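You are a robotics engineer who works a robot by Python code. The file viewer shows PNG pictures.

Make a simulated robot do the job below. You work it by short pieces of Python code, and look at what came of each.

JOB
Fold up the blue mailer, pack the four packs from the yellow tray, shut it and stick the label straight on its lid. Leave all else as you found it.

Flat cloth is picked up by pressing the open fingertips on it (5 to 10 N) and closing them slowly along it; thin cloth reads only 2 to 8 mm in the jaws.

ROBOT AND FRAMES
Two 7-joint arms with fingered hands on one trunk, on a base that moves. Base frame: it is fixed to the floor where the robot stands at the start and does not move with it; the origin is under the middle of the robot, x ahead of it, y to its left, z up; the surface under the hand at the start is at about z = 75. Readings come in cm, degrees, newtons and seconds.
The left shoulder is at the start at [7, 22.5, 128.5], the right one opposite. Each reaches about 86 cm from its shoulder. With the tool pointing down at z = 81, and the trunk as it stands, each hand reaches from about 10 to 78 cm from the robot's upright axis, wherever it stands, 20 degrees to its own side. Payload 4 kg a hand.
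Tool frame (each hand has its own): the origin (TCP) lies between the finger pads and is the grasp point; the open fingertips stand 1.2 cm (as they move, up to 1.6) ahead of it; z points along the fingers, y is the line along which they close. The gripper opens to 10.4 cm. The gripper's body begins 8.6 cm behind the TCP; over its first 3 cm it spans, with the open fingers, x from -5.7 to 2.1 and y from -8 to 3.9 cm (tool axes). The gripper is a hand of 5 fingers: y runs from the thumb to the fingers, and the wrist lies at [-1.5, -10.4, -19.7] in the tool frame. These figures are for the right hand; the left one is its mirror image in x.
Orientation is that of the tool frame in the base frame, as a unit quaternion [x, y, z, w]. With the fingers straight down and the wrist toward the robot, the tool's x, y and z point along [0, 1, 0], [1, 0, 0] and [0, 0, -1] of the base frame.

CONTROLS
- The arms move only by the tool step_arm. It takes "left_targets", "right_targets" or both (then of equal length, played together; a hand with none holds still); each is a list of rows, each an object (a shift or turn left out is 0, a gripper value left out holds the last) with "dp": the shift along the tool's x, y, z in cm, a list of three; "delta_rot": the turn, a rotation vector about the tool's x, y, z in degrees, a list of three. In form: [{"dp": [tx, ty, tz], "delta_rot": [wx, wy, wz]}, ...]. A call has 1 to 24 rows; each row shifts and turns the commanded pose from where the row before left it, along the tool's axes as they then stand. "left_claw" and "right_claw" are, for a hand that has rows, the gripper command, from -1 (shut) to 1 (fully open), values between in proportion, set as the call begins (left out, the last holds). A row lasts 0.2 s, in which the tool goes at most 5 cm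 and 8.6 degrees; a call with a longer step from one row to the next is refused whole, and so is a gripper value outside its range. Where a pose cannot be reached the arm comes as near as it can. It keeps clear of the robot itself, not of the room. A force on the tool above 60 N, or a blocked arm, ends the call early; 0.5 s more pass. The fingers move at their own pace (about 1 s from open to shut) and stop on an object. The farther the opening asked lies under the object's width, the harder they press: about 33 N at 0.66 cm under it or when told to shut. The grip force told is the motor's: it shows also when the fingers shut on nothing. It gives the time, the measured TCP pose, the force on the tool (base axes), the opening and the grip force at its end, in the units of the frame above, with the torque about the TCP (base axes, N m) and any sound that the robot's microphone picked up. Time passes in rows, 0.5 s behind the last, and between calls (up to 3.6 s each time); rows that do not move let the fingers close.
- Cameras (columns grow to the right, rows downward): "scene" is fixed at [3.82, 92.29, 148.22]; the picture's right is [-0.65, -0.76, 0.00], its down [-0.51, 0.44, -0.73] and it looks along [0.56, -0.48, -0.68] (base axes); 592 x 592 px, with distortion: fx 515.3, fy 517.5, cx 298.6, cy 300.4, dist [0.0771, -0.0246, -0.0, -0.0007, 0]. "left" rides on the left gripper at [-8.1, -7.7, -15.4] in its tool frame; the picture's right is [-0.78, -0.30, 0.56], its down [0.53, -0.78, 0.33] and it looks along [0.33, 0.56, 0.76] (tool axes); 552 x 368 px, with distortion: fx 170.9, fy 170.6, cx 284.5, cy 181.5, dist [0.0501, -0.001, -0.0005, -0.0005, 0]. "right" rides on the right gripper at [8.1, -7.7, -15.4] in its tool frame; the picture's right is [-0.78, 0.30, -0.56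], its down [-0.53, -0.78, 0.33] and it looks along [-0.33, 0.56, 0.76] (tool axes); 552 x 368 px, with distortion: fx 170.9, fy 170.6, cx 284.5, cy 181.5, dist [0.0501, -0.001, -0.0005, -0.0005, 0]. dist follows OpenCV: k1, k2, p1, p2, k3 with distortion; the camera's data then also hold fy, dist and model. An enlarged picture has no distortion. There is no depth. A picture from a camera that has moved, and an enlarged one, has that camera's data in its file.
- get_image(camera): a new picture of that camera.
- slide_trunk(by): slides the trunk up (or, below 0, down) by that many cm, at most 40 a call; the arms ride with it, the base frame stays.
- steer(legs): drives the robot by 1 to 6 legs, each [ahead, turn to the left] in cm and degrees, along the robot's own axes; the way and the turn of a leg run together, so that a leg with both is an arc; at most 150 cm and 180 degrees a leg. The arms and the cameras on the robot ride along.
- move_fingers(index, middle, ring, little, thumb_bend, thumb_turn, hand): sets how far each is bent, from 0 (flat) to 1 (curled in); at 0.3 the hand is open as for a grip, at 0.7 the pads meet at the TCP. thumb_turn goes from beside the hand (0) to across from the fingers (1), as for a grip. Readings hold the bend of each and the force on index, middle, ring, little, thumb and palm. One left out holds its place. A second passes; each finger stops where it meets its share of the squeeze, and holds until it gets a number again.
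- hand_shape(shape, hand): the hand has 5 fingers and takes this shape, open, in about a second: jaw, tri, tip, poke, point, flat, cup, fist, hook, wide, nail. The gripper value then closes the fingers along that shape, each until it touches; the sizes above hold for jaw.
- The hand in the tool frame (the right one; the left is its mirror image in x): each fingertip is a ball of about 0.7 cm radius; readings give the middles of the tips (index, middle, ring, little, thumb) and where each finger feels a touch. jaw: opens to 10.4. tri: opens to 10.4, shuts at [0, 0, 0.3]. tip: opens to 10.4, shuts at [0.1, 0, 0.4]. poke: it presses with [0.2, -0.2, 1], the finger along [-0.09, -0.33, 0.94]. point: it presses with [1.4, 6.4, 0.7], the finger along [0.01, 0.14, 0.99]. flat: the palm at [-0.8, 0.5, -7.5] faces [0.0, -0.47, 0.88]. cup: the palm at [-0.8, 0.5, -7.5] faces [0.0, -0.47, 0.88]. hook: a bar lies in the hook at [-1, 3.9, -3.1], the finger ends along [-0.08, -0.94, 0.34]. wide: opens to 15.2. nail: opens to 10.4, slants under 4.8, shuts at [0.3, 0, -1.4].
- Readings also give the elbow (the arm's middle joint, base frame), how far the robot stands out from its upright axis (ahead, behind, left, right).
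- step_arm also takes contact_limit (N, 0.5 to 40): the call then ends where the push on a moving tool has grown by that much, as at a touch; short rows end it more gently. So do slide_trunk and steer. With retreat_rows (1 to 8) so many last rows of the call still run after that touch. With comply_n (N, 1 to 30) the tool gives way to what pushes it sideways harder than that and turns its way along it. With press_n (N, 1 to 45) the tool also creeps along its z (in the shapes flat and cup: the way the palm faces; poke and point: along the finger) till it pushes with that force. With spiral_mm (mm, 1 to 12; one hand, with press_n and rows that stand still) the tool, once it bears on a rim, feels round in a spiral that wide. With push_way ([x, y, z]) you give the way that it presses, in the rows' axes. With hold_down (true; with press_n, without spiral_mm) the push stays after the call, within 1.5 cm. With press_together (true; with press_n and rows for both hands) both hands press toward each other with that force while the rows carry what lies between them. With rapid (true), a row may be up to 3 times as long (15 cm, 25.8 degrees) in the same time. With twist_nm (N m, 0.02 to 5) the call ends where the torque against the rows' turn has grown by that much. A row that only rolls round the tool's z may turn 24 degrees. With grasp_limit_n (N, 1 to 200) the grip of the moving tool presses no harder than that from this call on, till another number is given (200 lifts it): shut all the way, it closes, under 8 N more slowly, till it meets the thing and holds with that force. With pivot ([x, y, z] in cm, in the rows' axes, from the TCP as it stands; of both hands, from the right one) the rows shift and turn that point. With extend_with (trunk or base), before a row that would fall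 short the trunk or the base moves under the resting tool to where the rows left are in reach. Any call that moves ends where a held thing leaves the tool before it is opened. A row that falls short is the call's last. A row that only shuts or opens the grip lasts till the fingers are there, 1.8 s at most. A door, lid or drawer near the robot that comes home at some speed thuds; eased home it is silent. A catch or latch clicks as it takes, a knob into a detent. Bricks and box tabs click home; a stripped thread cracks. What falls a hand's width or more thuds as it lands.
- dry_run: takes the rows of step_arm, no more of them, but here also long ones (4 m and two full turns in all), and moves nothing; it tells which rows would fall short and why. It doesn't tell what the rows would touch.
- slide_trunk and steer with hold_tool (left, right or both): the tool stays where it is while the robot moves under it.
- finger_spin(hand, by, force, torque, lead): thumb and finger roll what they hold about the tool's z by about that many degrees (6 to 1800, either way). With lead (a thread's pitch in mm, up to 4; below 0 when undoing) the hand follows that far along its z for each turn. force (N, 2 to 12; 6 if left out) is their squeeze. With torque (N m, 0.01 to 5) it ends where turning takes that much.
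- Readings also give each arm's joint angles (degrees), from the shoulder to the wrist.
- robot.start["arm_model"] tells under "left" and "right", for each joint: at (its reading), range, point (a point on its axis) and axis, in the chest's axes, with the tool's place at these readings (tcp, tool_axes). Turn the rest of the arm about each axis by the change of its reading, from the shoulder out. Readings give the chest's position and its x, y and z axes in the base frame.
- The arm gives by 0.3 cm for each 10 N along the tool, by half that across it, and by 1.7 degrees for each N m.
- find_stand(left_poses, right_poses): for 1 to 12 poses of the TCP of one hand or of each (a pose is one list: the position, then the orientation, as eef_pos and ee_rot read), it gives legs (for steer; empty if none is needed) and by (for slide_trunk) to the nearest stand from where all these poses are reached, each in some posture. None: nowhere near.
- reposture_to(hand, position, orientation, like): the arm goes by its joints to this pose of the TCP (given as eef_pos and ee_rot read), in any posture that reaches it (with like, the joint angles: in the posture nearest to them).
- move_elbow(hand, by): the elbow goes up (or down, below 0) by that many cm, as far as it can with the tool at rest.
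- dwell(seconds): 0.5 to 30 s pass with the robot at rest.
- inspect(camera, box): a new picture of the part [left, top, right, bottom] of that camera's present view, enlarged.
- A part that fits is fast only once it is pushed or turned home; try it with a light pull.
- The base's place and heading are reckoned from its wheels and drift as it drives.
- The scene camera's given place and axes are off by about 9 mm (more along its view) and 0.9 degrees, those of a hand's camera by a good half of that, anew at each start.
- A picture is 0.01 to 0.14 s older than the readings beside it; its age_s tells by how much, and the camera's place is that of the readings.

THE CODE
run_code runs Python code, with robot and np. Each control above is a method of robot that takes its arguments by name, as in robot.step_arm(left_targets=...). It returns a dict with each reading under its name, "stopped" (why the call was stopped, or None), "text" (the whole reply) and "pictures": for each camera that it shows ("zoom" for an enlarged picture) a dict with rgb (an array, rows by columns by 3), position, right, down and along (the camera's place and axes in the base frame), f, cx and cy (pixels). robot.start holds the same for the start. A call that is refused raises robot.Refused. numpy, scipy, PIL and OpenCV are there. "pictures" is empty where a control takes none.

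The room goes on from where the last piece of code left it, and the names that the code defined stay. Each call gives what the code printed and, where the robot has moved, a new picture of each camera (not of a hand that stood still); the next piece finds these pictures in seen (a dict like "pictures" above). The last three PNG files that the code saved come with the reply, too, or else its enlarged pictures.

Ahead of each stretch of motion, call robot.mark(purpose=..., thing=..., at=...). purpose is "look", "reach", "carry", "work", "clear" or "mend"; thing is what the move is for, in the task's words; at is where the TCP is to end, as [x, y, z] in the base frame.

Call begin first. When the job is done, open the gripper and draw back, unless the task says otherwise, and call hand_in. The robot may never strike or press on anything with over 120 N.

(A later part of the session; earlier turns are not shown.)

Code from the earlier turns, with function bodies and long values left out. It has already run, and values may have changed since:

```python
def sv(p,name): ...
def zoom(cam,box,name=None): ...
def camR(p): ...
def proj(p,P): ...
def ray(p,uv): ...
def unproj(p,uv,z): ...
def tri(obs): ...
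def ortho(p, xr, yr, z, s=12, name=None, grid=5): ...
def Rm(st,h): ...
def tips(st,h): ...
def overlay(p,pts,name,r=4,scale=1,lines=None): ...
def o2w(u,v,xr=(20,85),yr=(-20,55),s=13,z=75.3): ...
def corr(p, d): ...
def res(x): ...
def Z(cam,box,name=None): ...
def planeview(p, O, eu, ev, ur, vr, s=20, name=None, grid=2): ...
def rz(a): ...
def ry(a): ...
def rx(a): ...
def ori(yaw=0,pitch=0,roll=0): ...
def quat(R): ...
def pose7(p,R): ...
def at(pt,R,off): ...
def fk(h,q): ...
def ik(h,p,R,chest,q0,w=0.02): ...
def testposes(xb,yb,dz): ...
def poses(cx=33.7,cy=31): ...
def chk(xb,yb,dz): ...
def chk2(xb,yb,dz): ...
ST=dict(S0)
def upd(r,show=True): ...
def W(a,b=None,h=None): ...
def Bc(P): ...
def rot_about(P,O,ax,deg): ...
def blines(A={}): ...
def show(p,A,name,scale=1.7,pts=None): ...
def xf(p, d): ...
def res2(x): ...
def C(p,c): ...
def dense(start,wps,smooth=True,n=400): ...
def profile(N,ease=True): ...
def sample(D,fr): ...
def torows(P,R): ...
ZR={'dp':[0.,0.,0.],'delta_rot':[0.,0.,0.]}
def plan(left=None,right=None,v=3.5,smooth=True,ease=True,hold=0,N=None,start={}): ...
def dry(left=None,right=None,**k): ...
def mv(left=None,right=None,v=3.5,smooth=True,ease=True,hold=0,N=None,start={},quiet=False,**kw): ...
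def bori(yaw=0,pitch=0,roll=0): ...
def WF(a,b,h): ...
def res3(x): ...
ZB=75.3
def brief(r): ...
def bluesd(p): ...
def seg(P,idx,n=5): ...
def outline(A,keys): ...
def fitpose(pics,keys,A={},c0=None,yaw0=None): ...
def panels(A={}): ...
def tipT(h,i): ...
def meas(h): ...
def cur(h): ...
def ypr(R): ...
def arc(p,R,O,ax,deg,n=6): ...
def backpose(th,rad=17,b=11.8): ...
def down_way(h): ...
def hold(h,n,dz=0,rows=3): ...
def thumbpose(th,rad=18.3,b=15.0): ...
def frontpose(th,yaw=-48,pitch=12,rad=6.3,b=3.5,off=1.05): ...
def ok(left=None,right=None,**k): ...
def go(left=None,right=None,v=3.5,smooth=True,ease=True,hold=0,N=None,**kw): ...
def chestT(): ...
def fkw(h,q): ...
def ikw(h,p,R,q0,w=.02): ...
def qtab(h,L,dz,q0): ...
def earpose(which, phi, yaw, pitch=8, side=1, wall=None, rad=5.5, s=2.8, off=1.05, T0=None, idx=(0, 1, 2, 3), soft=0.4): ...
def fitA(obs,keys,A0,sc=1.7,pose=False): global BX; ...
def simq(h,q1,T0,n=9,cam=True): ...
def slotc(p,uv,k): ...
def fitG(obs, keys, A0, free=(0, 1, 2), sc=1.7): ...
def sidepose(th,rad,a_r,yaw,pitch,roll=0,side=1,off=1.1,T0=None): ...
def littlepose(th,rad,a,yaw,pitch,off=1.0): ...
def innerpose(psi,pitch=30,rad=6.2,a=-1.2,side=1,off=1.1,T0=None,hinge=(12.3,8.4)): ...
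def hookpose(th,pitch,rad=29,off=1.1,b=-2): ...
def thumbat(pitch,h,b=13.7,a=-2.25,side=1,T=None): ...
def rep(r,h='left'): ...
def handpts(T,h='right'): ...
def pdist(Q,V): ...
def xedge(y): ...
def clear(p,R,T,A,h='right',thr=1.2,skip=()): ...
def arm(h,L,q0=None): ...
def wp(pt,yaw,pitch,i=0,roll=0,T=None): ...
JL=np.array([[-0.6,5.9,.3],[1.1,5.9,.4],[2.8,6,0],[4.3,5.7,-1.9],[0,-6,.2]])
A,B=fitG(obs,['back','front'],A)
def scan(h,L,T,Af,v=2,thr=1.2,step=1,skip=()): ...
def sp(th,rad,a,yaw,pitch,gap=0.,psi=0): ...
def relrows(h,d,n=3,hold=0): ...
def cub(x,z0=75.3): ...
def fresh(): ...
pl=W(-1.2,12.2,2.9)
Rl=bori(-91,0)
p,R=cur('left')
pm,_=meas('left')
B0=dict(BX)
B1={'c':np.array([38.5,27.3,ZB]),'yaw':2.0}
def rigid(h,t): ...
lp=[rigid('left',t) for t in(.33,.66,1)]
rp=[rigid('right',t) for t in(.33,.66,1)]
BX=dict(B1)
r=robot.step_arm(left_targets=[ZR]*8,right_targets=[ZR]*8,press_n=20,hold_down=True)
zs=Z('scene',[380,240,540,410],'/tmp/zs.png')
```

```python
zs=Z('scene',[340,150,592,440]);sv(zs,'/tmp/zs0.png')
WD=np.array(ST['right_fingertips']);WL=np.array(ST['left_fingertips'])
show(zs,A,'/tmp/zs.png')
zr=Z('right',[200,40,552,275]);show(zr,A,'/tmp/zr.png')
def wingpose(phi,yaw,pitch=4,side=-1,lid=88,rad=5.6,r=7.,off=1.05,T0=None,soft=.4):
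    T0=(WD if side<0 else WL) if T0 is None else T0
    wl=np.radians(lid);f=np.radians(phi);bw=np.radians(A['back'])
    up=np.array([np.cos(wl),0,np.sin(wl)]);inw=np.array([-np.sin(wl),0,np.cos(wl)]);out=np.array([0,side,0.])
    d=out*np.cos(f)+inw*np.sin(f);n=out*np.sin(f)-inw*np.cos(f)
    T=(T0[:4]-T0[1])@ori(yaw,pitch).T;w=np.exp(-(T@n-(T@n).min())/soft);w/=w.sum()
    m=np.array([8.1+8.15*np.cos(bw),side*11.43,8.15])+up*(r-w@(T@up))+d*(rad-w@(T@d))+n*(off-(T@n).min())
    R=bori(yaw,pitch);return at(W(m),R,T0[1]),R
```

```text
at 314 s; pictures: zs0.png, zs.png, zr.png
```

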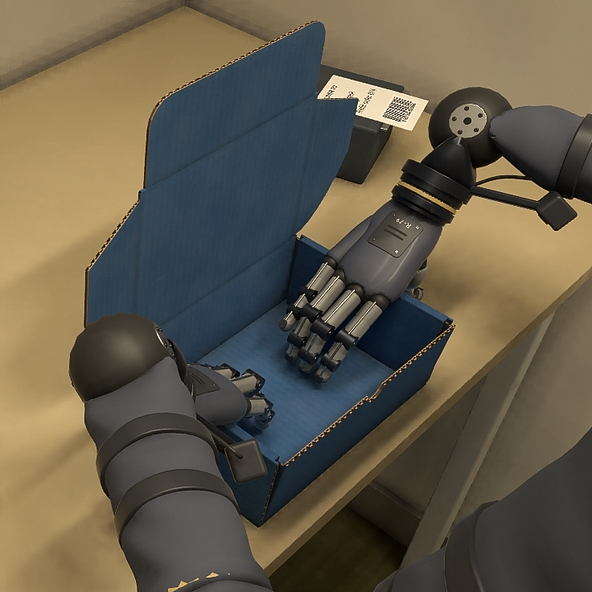

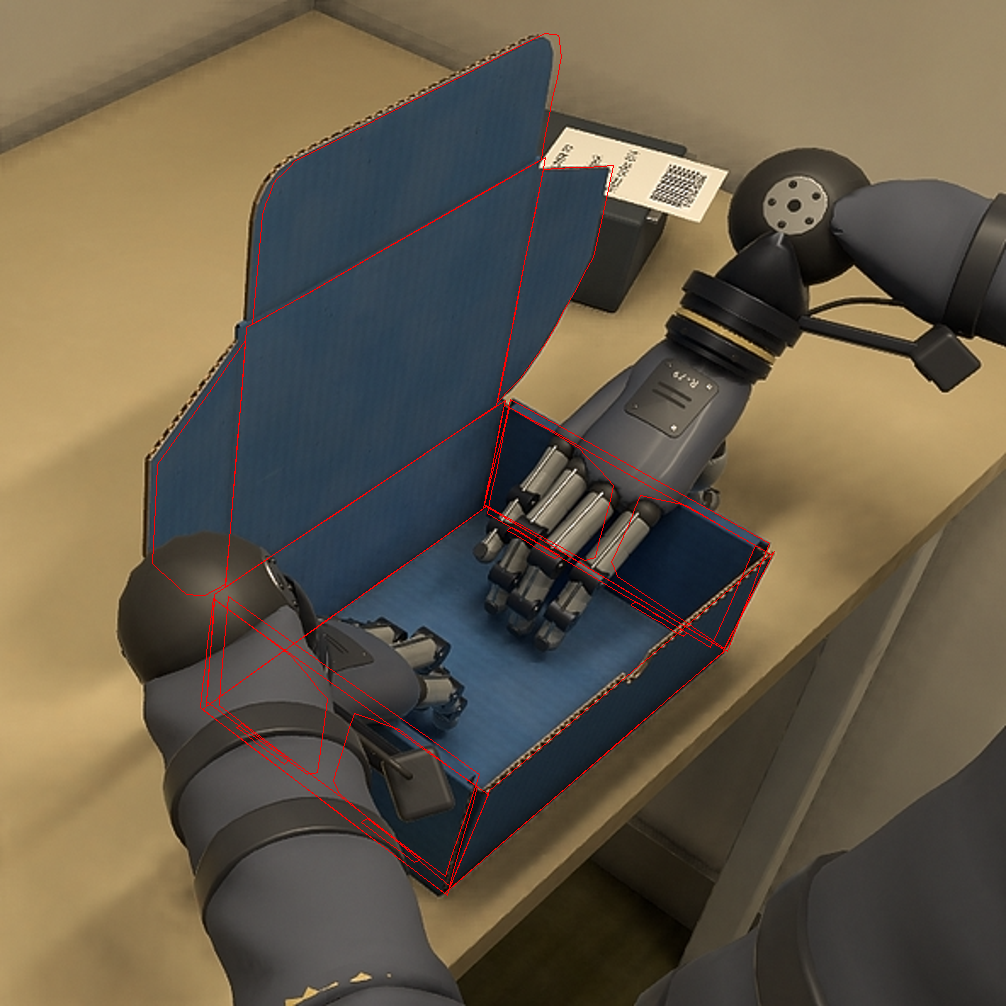

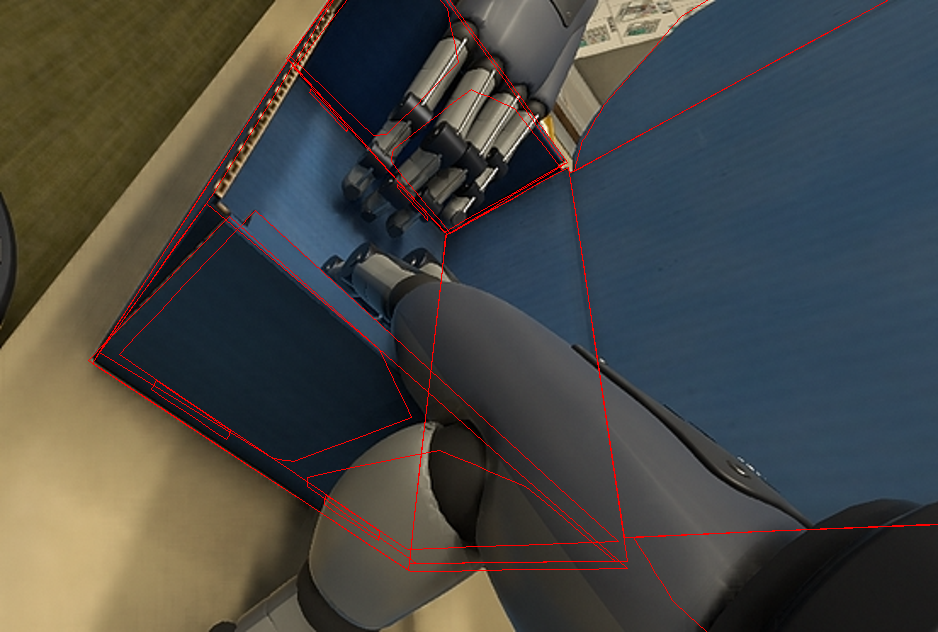

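```python
A.update(back=87.5,front=86.5)
WG=[(f,wingpose(f,y,4,lid=l,rad=q)) for f,y,l,q in((0,97,88,5.3),(15,96,95,5.4),(35,95,95,5.4),(55,94,93,5.4),(80,92,91,5.3),(100,91,88,5.2),(120,90,86,5.1),(138,90,85,5),(153,90,84,5))]
pre=wingpose(0,97,4,rad=5.4,off=1.9)
rp=[wp((-1.9,-5.5,6.5),90,1),wp((-1.5,-10.5,11.8),90,3),wp((1.5,-19.5,14),92,4),wp((6,-22.6,14.7),95,4),wp((10.2,-21,14.9),97,4),pre]
scan('right',rp,WD,A,v=2)
for f,(p,R) in WG: print(f,np.round(Bc(p+WD@R.T)[[0,3,4]],1).tolist(),clear(p,R,WD,dict(A,wR=f),thr=1.5))
arm('right',rp[2:]+[e for f,e in WG[::4]]);print([np.round(p+R@WD[4],1) for p,R in rp[3:]])
print(ok(right=rp,v=3.5))
```

```text
0 / 21 [-0.2 -4.6  0.4] {'floor': ('f1', -0.5), 'efR': ('palm', -1.2), 'ebR': ('palm', -1.3), 'oR': ('palm', -1.3), 'iR': ('palm', -1.8), 'table': ('f1', -0.1)}
1 / 21 [-0.2 -4.7  1.2] {'floor': ('f1', 0.2), 'efR': ('palm', -0.5), 'ebR': ('palm', -0.6), 'oR': ('palm', -1.1), 'iR': ('palm', -1.3), 'table': ('f1', 0.7)}
2 / 21 [-0.2 -4.8  2.8] {'efR': ('palm', 0.9), 'ebR': ('palm', 0.8), 'oR': ('palm', 0.3), 'iR': ('palm', 0.2)}
19 / 21 [ 12.3 -19.   14.7] {'wR': ('f0', 0.8)}
20 / 21 [ 12.4 -17.4  14.8] {'wR': ('f0', 0.7)}
21 / 21 [ 12.4 -16.6  14.8] {'wR': ('f0', 0.7)}
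0 [[9.7, -16.7, 15.1], [15.1, -16.8, 17.3], [12.4, -33.1, 13.9]] {'wR': ('f0', -0.1)}
15 [[7.5, -16.9, 15.1], [12.8, -17.1, 17.3], [9.8, -33.3, 13.9]] {'wR': ('f0', -0.8)}
35 [[5.6, -16.5, 14.9], [10.9, -16.8, 17.1], [7.7, -32.9, 13.8]] {'wR': ('f0', -0.6)}
55 [[4.1, -15.5, 15.0], [9.5, -15.9, 17.2], [5.9, -31.9, 13.8]] {'wR': ('f0', -0.2)}
80 [[2.2, -13.6, 15.1], [7.5, -14.1, 17.3], [3.4, -30.1, 13.9]] {'wR': ('f0', 0.1)}
100 [[0.3, -11.6, 14.9], [5.6, -12.3, 17.1], [1.2, -28.2, 13.7]] {'wR': ('f2', 0.1)}
120 [[-0.5, -9.4, 14.1], [4.8, -10.2, 16.3], [0.1, -26.0, 12.9]] {'wR': ('f3', 0.0)}
138 [[-0.1, -7.8, 13.6], [5.1, -8.6, 15.8], [0.5, -24.4, 12.4]] {'wR': ('f3', -0.1)}
153 [[0.8, -6.8, 13.4], [6.1, -7.5, 15.6], [1.4, -23.3, 12.2]] {'wR': ('f3', -0.3)}
  q [ 16  38  -3  80  79 -99 -91] e 0.0 el [ 13. -10. 104.] wr [ 44. -12. 106.]
  q [  31   37   -9   61   76 -103 -101] e 0.0 el [ 19.  -9. 107.] wr [ 50. -15. 107.]
  q [  43   32  -14   47   72 -102 -106] e 0.0 el [ 24.  -6. 109.] wr [ 55. -13. 107.]
  q [  40   30  -14   53   72 -101 -100] e 0.0 el [ 24.  -5. 108.] wr [ 55.  -9. 107.]
  q [  38   30  -13   57   73 -101  -98] e 0.0 el [ 23.  -5. 107.] wr [ 54.  -8. 107.]
  q [ 17  33  -5  86  75 -99 -83] e 0.0 el [ 14.  -7. 103.] wr [ 45.  -6. 107.]
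  q [ 12  28  -8  95  70 -94 -75] e 0.0 el [ 12.  -4. 100.] wr [ 42.   1. 106.]
[array([ 47.9, -11.4,  88.8]), array([52.6, -9.6, 89. ]), array([52.9, -5.4, 89.2])]
True
at 314 s; pictures: scene
```

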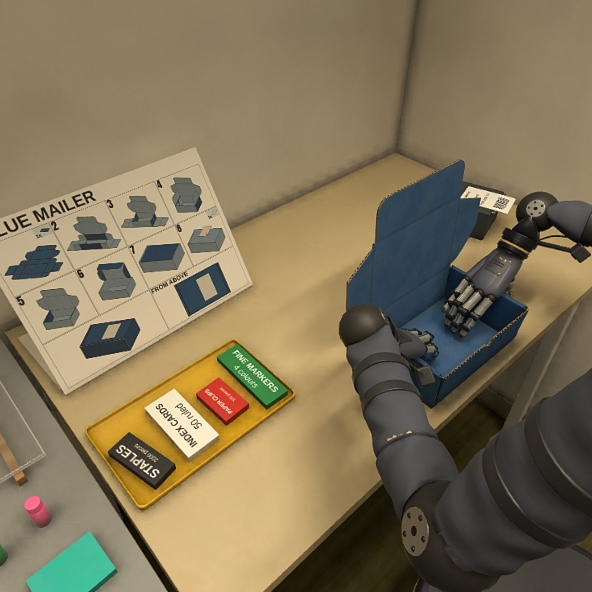

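```python
robot.mark(purpose='reach',thing='blue mailer (right lid wing)',at=[float(v) for v in pre[0]])
r=go(right=rp,v=3.6,quiet=True);print(r['stopped'],np.round(Bc(tips(ST,'right'))[0],1),ST['right_finger forces'])
assert not r['stopped'] and np.linalg.norm(np.array(ST['right_eef_pos'])-pre[0])<.6
robot.mark(purpose='work',thing='blue mailer (fold the right lid wing in)',at=[float(v) for v in WG[-1][1][0]])
r=go(right=[e for f,e in WG[:5]],v=1.2,hold=1);rep(r,'right')
A.update(wR=78)
zs=Z('scene',[340,130,592,420]);show(zs,A,'/tmp/zs.png')
zl=Z('left',[0,0,330,220]);show(zl,A,'/tmp/zl.png')
```

```text
None [ 10.7 -16.8  15.1] [0.0, 0.0, 0.0, 0.1, 0.0, 0.0]
  * left_still pressing with 20
  * left_touch [None, None, None, None, [-1.06, -1.82, -8.36]]
  * right_touch [[1.16, 8.37, -1.22], None, None, None, None]
l p [37.06, 39.79, 74.93] F [-0.9, 1.7, 19.2] M [-0.13, -0.92, -0.09] w 15.23 ff [0.0, 0.1, 0.1, 0.0, 2.1, 17.6] el [10.76, 65.85, 98.03]
r p [42.43, 5.68, 88.38] F [1.6, -1.1, -0.5] M [0.0, -0.02, -0.11] w 15.14 ff [1.4, 0.0, 0.1, 0.0, 0.0, 0.0] el [14.36, -7.64, 103.04]
['clock: 320.7']
bend [0.15, 0.16, 0.13, 0.0, 0.0, 1.0] tips [[2.42, -13.86, 14.9], [4.15, -13.54, 14.91], [5.77, -13.52, 15.32], [7.59, -14.15, 17.35], [3.43, -30.09, 14.03]]
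at 321 s; pictures: scene, right, left, zs.png, zl.png
```

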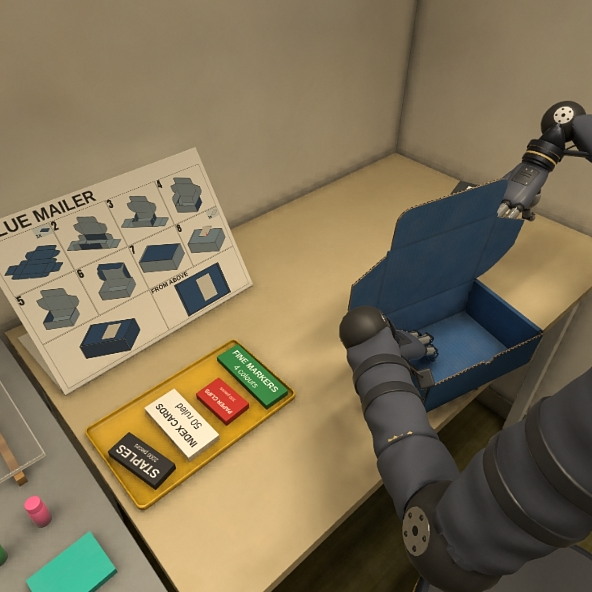

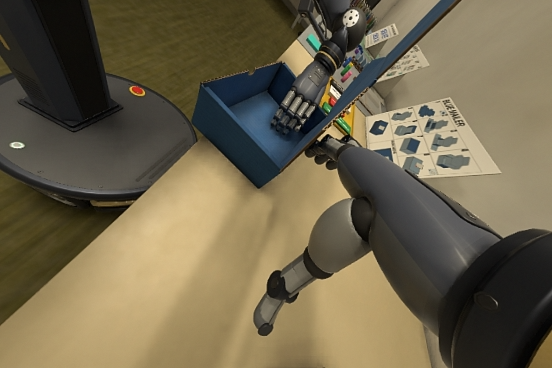

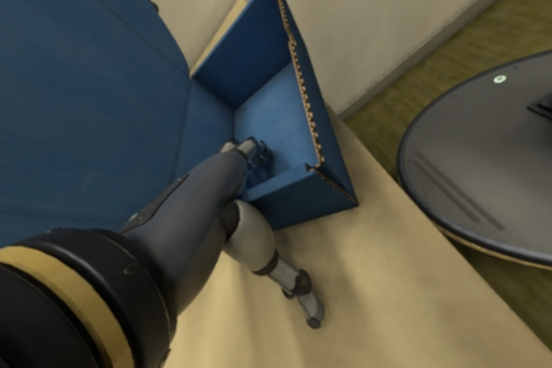

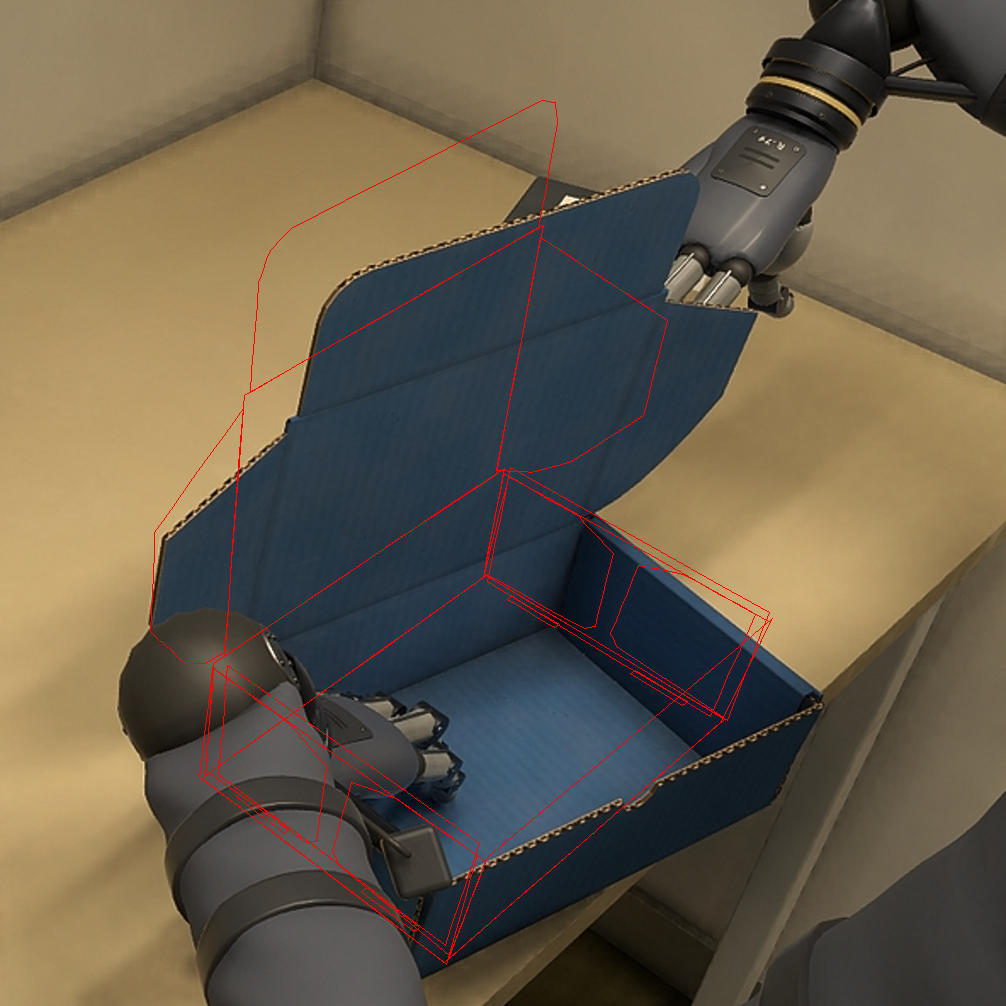

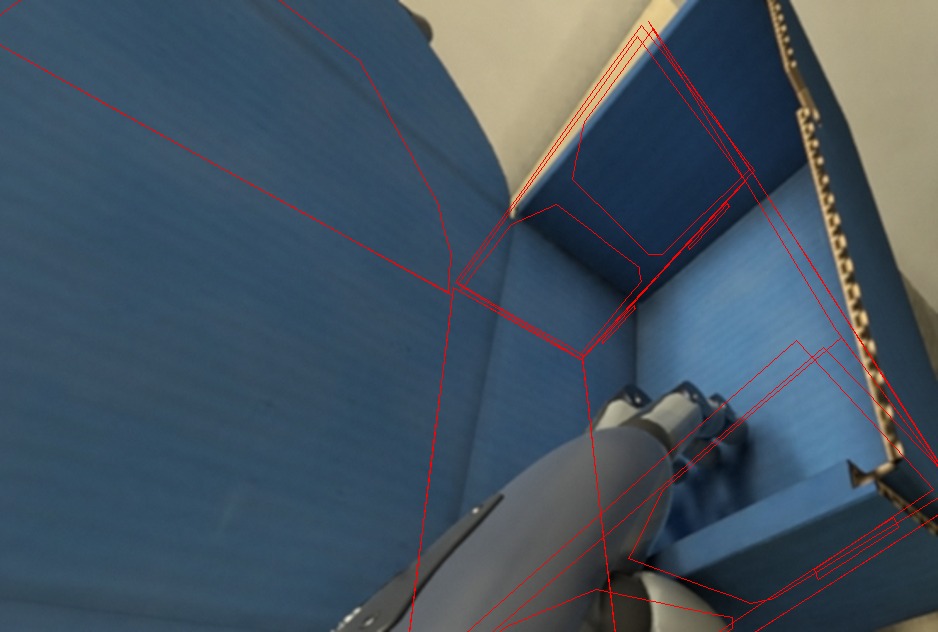

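```python
BX={'c':np.array([35.7,27.7,ZB]),'yaw':-11.};A.update(wR=12,lid=5)
obs=[(zs,(288,421),'lid',2),(zs,(667,291),'lid',3),(zs,(757,311),'wR',4),(zs,(821,703),'front',3),(zs,(594,515),'back',3),(zs,(163,539),'wL',4),(zs,(779,795),'floor',0),(zl,(513,210),'back',3),(zl,(893,460),'front',2)]
A,B=fitG(obs,['back','lid','wR','wL','front'],A);BX.update(B)
show(zs,A,'/tmp/zs.png');print(np.round(Bc(tips(ST,'right')),1),np.round(Bc(tips(ST,'left')),1))
```

```text
{'back': 92.1, 'lid': 2.1, 'wR': 4.4, 'wL': 9.2, 'front': 86.1} {'c': array([35.94, 28.83, 75.3 ]), 'yaw': np.float64(-10.539770236300638)} roll,pitch,z [0. 0. 0.] res [ 1.2  0.1 -0.  -1.8  0.8 -1.   1.2  0.5 -2.   2.6 -0.4  0.4 -4.3  4.7 -0.8 -0.3 -1.  -1.2]
[[  8.2 -14.   14.9]
 [  9.8 -13.4  14.9]
 [ 11.4 -13.   15.3]
 [ 13.3 -13.2  17.4]
 [ 12.7 -29.7  14. ]] [[ 0.2  2.8  1. ]
 [ 1.9  3.1  1.1]
 [ 3.5  3.4  1.5]
 [ 5.2  4.3  3.6]
 [-2.8 19.2  1. ]]
at 321 s; pictures: zs.png
```

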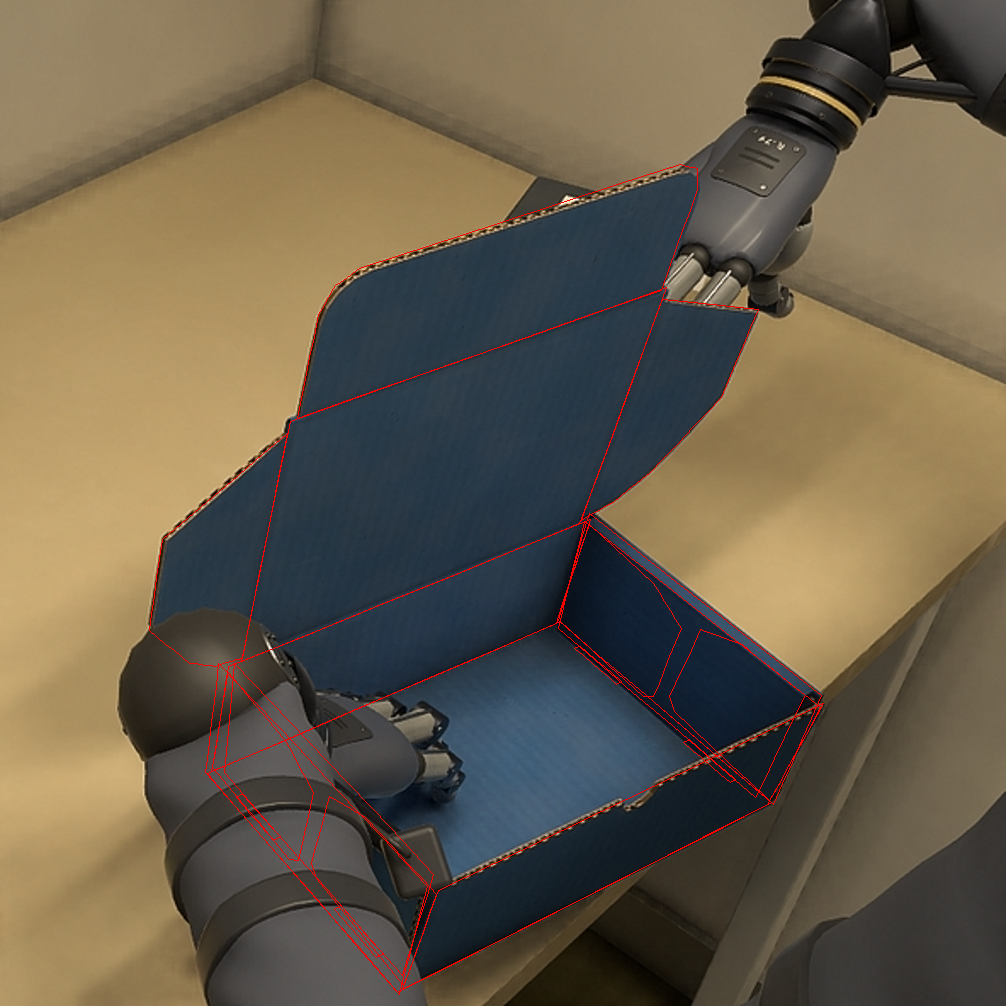

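```python
A.update(back=88,lid=0,wR=0)
Rl=bori(-90,2.5,-3)
lp=[(W(-1.3,11.2,5),bori(-84,1)),(W(-1.2,10,9.4),bori(-88,1)),(W(-1.1,6.3,10.6),bori(-90,2)),(W(-1,2.8,9),Rl),(W(-1,1.6,5),Rl),(W(-1,1.5,1.75),Rl)]
scan('left',lp,JL,A,v=2,thr=.8)
pre=wingpose(0,97,4,rad=5.6,off=1.5);p,R=cur('right')
rp=[(p*.6+pre[0]*.4+rz(BX['yaw'])@[.6,0,0],bori(100,4)),pre]
robot.mark(purpose='mend',thing='blue mailer (hold it by the floor, as it swivelled)',at=[float(v) for v in lp[-1][0]])
r=go(lp,rp,v=3,left_claw=.35,quiet=True);print(r['stopped'])
r=robot.step_arm(left_targets=[ZR]*6,press_n=30,push_way=down_way('left'),hold_down=True);upd(r);rep(r)
zs=Z('scene',[340,130,592,420]);show(zs,A,'/tmp/zs.png')
```

```text
0 / 15 [ 1.2  5.8 -1.8] {'floor': ('f2', -1.0), 'efL': ('palm', -0.5), 'ebL': ('palm', -0.8), 'oL': ('palm', -1.4), 'iL': ('palm', -1.4), 'table': ('f1', -2.3)}
1 / 15 [ 1.1  5.7 -1. ] {'floor': ('f0', -0.6), 'efL': ('palm', 0.3), 'ebL': ('palm', -0.6), 'oL': ('palm', -0.6), 'iL': ('palm', -1.2), 'table': ('f1', -1.5)}
2 / 15 [0.9 5.7 0.6] {'floor': ('f1', -0.3), 'ebL': ('palm', 0.6), 'oL': ('palm', 0.4), 'iL': ('palm', 0.0), 'table': ('f1', 0.1)}
15 / 15 [ 0.1 -4.4  1.6] {'floor': ('th', 0.3), 'table': ('th', 0.8)}
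None
  * left_mean force [-1.75, 1.21, 18.6]
  * left_still pressing with 30
  * left_touch [None, [1.4, 5.89, 1.13], None, None, [0.36, -6.58, 0.59]]
  * right_mean force [-0.07, -0.01, 0.17]
l p [35.42, 30.23, 76.24] F [-3.5, 3.6, 31.8] M [0.33, -0.28, 0.0] w 9.72 ff [0.1, 13.6, 0.1, 0.2, 17.6, 0.1] el [15.96, 60.59, 98.91]
r p [42.71, 2.05, 88.33] F [0.0, 0.3, 0.8] M [0.01, 0.03, -0.01] w 15.22 ff [0.0, 0.1, 0.0, 0.1, 0.1, 0.0] el [12.99, -9.12, 103.62]
['clock: 325.7']
bend [0.32, 0.32, 0.31, 0.31, 0.34, 0.97] tips [[-1.35, -4.58, 0.88], [0.25, -4.42, 0.85], [1.97, -4.62, 1.1], [3.77, -4.29, 2.85], [-0.94, 7.41, 0.55]]
at 326 s; pictures: scene, right, left, zs.png
```

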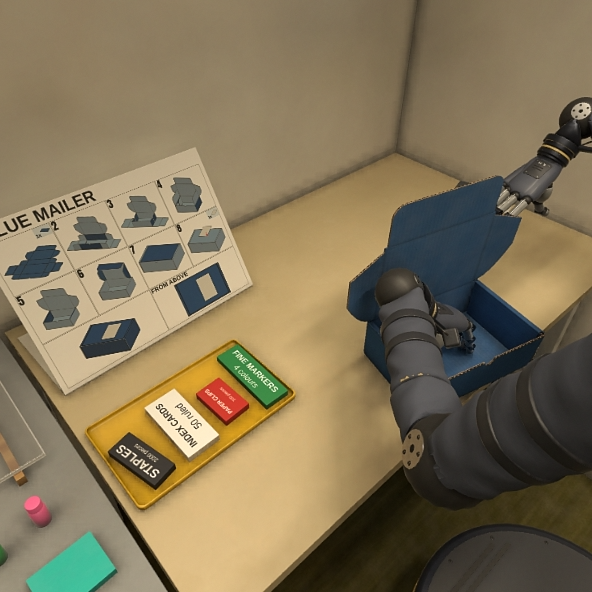

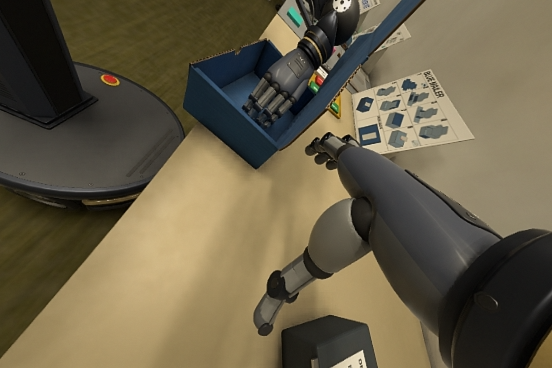

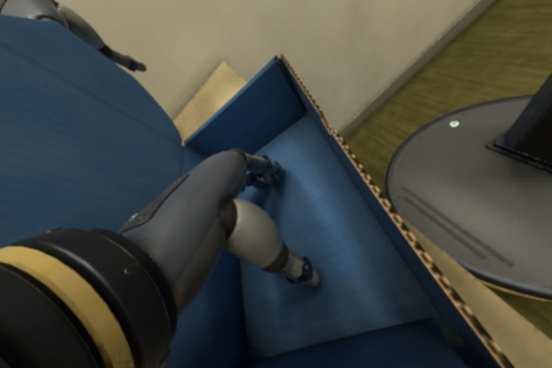

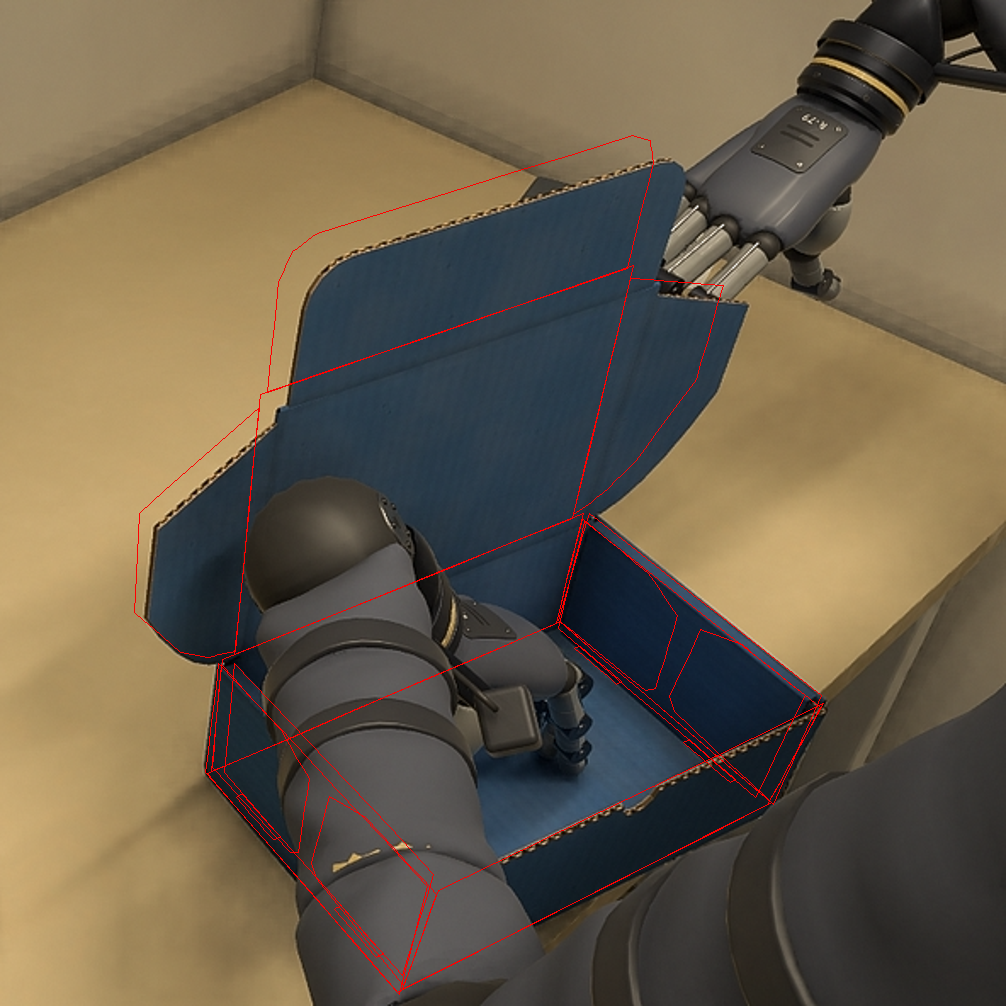

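```python
A.update(back=91.5,lid=0.5,wR=2)
WG=[(f,wingpose(f,y,4,lid=l,rad=q)) for f,y,l,q in((0,97,92,5.6),(15,96,98,5.7),(35,95,98,5.6),(55,94,96,5.5),(80,92,94,5.3))]
robot.mark(purpose='work',thing='blue mailer (fold the right lid wing in)',at=[float(v) for v in WG[-1][1][0]])
r=go(right=[e for f,e in WG],v=1.2,hold=1);rep(r,'right')
A.update(wR=78,lid=3)
zs=Z('scene',[340,130,592,420]);show(zs,A,'/tmp/zs.png')
zr=Z('right',[150,0,450,200]);show(zr,A,'/tmp/zr.png')
```

```text
* left_still pressing with 30
  * left_touch [None, [1.68, 6.32, 1.06], None, None, [0.35, -6.66, 0.55]]
  * right_touch [[1.15, 8.98, -1.05], None, None, None, None]
l p [35.36, 30.27, 76.18] F [-3.3, 3.0, 28.1] M [0.32, -0.26, 0.21] w 10.79 ff [0.1, 12.4, 0.0, 0.1, 16.2, 0.1] el [15.97, 60.28, 98.9]
r p [33.93, 7.02, 88.15] F [0.1, -2.6, 1.0] M [0.09, 0.0, 0.03] w 15.21 ff [1.7, 0.0, 0.0, 0.1, 0.1, 0.1] el [3.6, -8.31, 101.58]
['clock: 328.8']
bend [0.13, 0.16, 0.13, 0.0, 0.0, 1.0] tips [[0.99, -13.53, 14.99], [2.94, -13.61, 14.74], [4.56, -13.59, 15.16], [6.37, -14.22, 17.2], [2.3, -30.17, 13.75]]
at 329 s; pictures: scene, right, left, zs.png, zr.png
```

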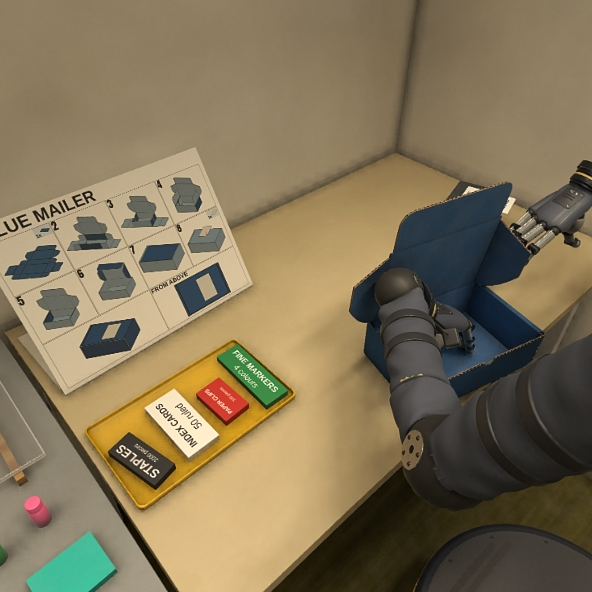

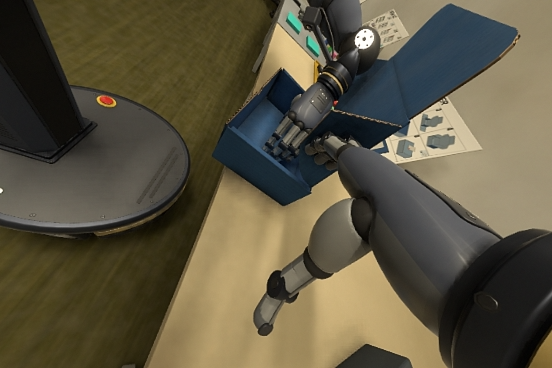

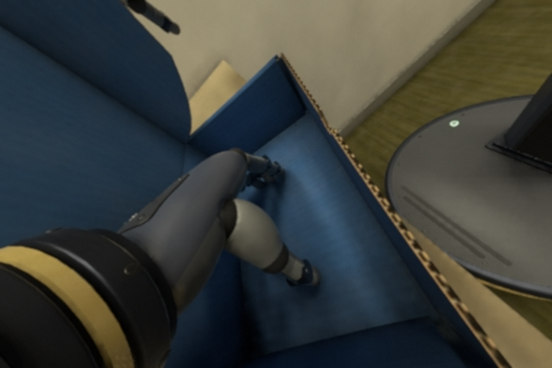

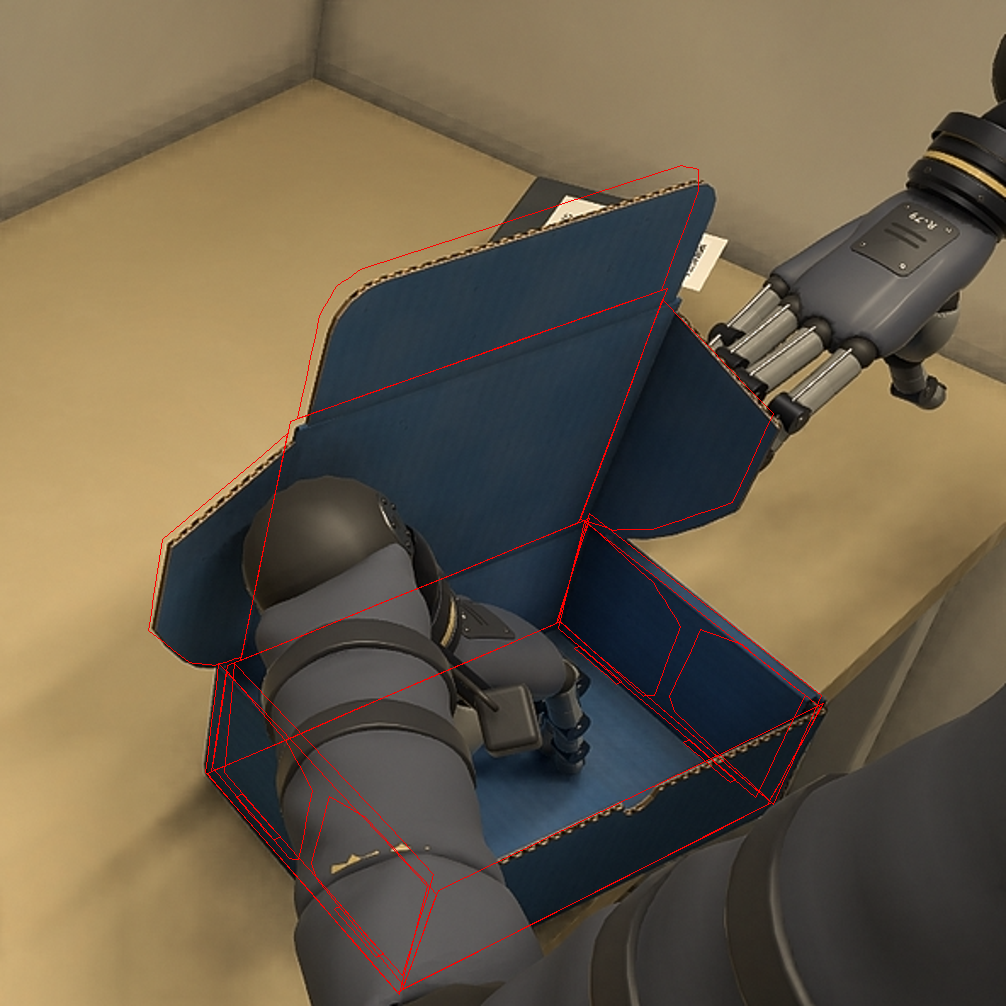

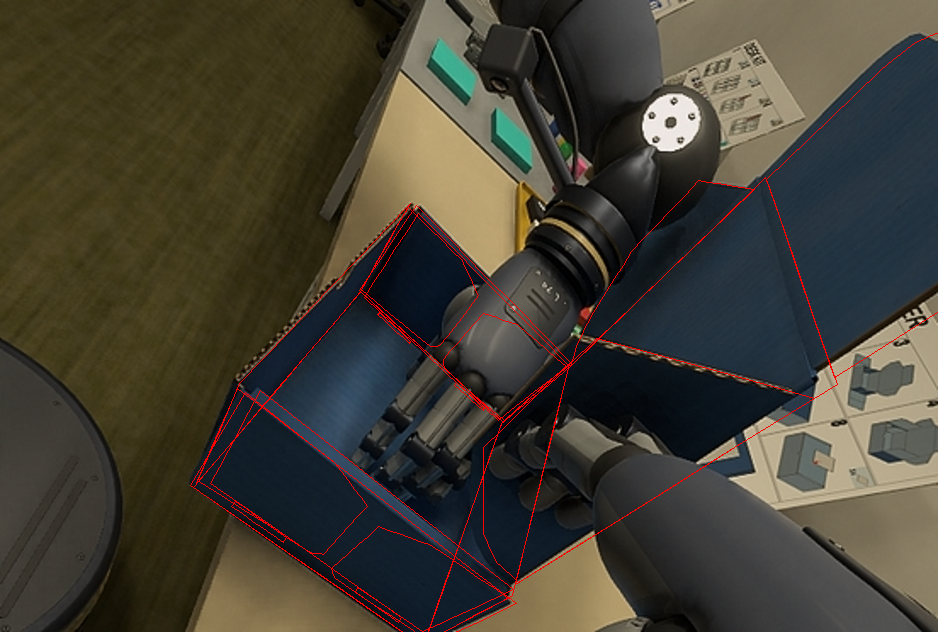

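```python
WG=[(f,wingpose(f,y,4,lid=l,rad=q,r=7.6)) for f,y,l,q in((100,91,95,5.2),(120,90,92,5.1),(138,90,89,5),(152,90,87,5))]
robot.mark(purpose='work',thing='blue mailer (fold the right lid wing in)',at=[float(v) for v in WG[-1][1][0]])
r=go(right=[e for f,e in WG],v=1.3,hold=1);rep(r,'right')
A.update(wR=150,lid=0,back=88)
zs=Z('scene',[340,130,592,420]);show(zs,A,'/tmp/zs.png')
zr=Z('right',[150,0,450,200]);show(zr,A,'/tmp/zr.png')
zl=Z('left',[0,0,330,220]);show(zl,A,'/tmp/zl.png')
```

```text
* left_still pressing with 30
  * left_touch [None, [1.54, 6.24, 1.27], None, None, [0.27, -6.8, 0.6]]
  * right_touch [None, None, None, [-4.99, 8.49, -3.67], None]
l p [35.45, 30.14, 76.27] F [-3.8, 2.8, 31.0] M [0.3, -0.23, 0.24] w 10.84 ff [0.0, 13.3, 0.0, 0.0, 16.6, 0.1] el [15.91, 60.54, 98.84]
r p [33.29, 14.03, 87.12] F [-1.6, -1.2, -1.3] M [0.03, -0.01, 0.02] w 15.22 ff [0.1, 0.1, 0.0, 1.5, 0.0, 0.0] el [3.7, -5.22, 99.7]
['clock: 331.3']
bend [0.14, 0.16, 0.13, 0.0, 0.0, 1.0] tips [[-0.46, -6.94, 13.81], [1.19, -6.87, 13.6], [2.81, -6.86, 14.01], [4.73, -7.58, 16.11], [0.09, -23.39, 12.79]]
at 331 s; pictures: scene, right, zs.png, zr.png, zl.png
```

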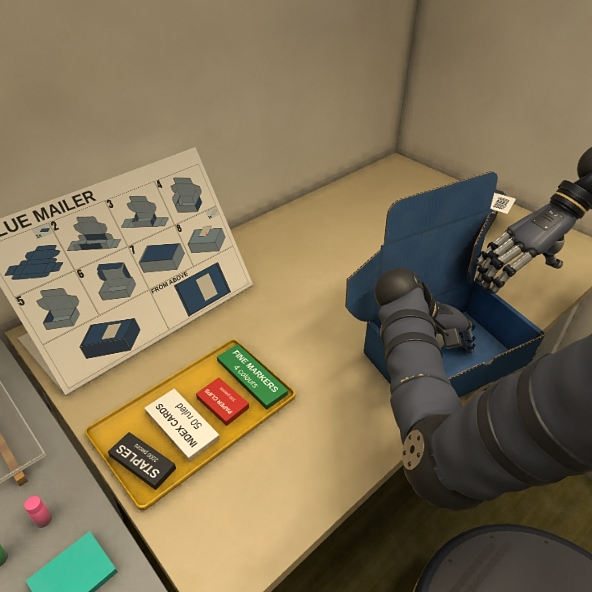

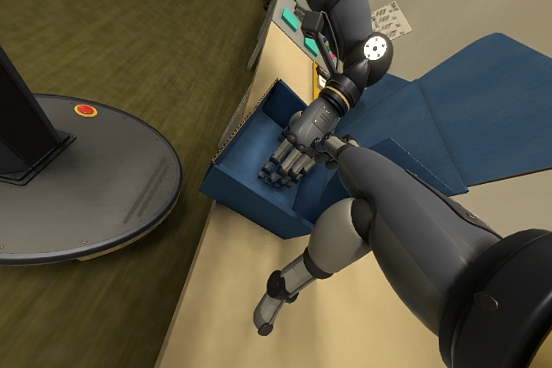

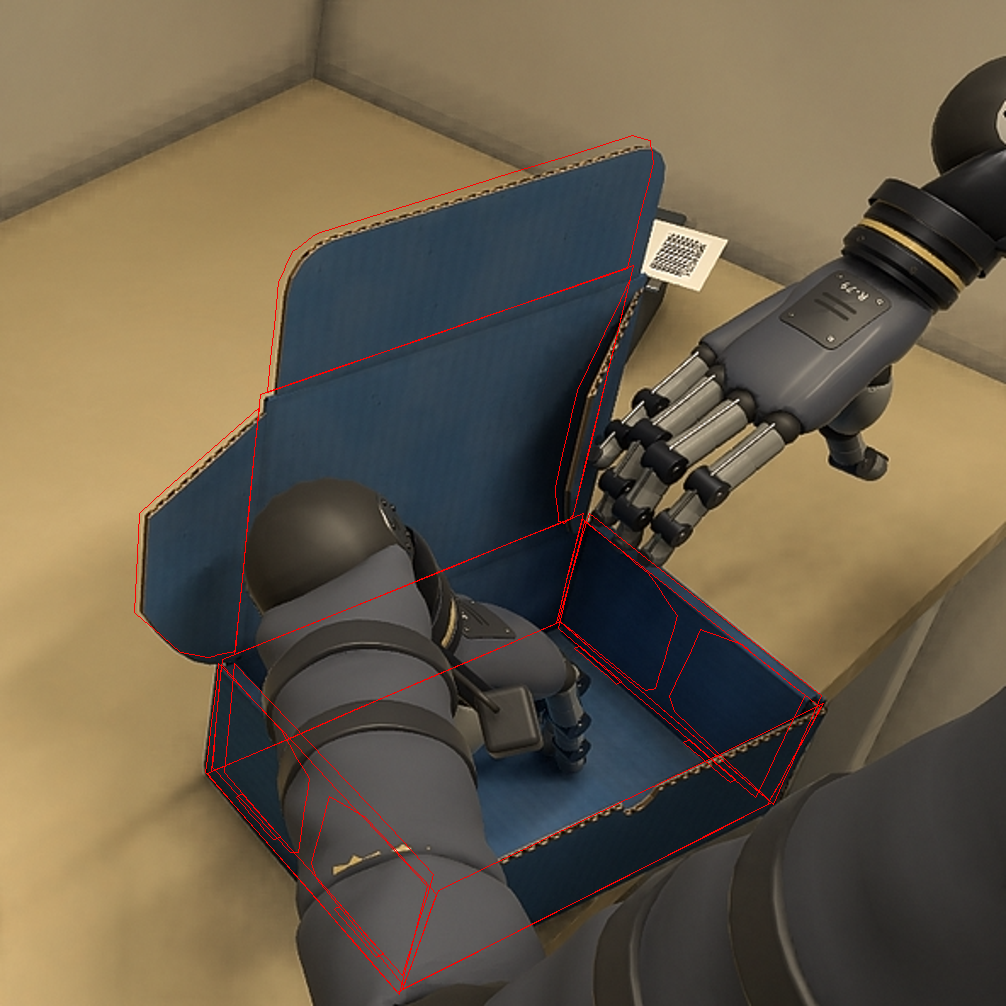

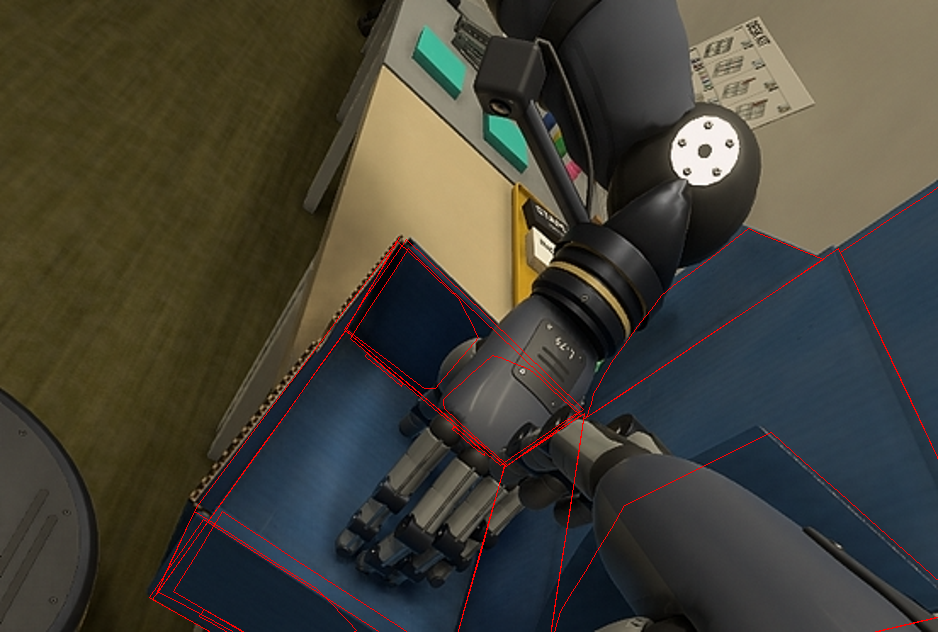

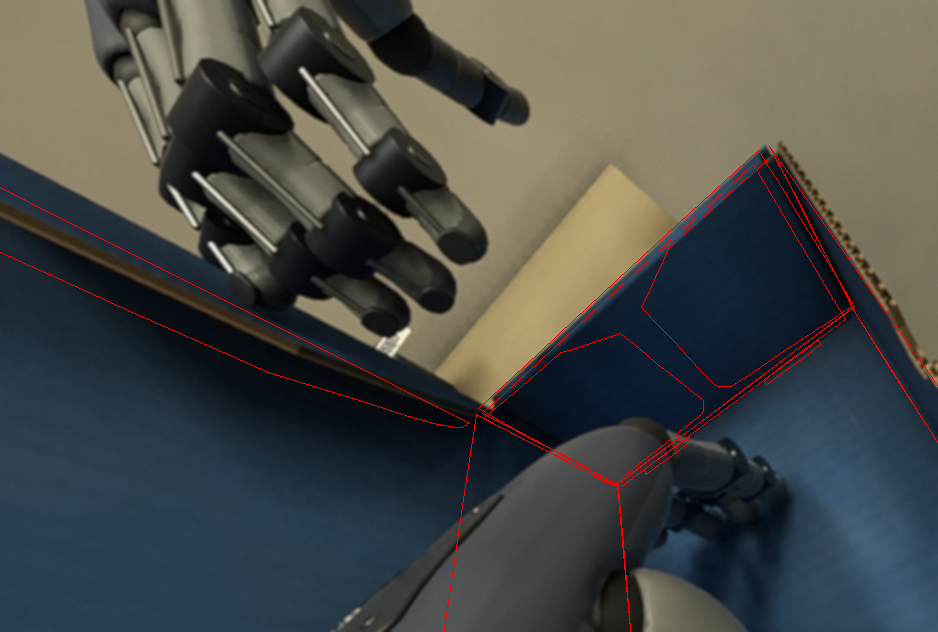

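```python
obs=[(zs,(265,398),'lid',2),(zs,(643,279),'lid',3),(zs,(589,400),'wR',4),(zs,(568,492),'wR',3),(zr,(763,427),'wR',4),(zr,(833,247),'lid',2),(zl,(305,351),'wR',3),(zl,(486,410),'back',3)]
A2,B=fitG(obs,['back','lid','wR'],A,free=(0,1))
```

```text
{'back': 76.1, 'lid': 11.7, 'wR': 146.8} {'c': array([33.85, 29.04, 75.3 ]), 'yaw': np.float64(-10.539770236300638)} roll,pitch,z [0. 0. 0.] res [ 1.4  2.1 -1.6 -3.9  2.1 -0.4  1.1  2.4 -4.6  1.6 -1.3  1.2 -4.8  0.6  0.7 -0.1]
at 331 s; pictures: none, as the robot has not moved
```

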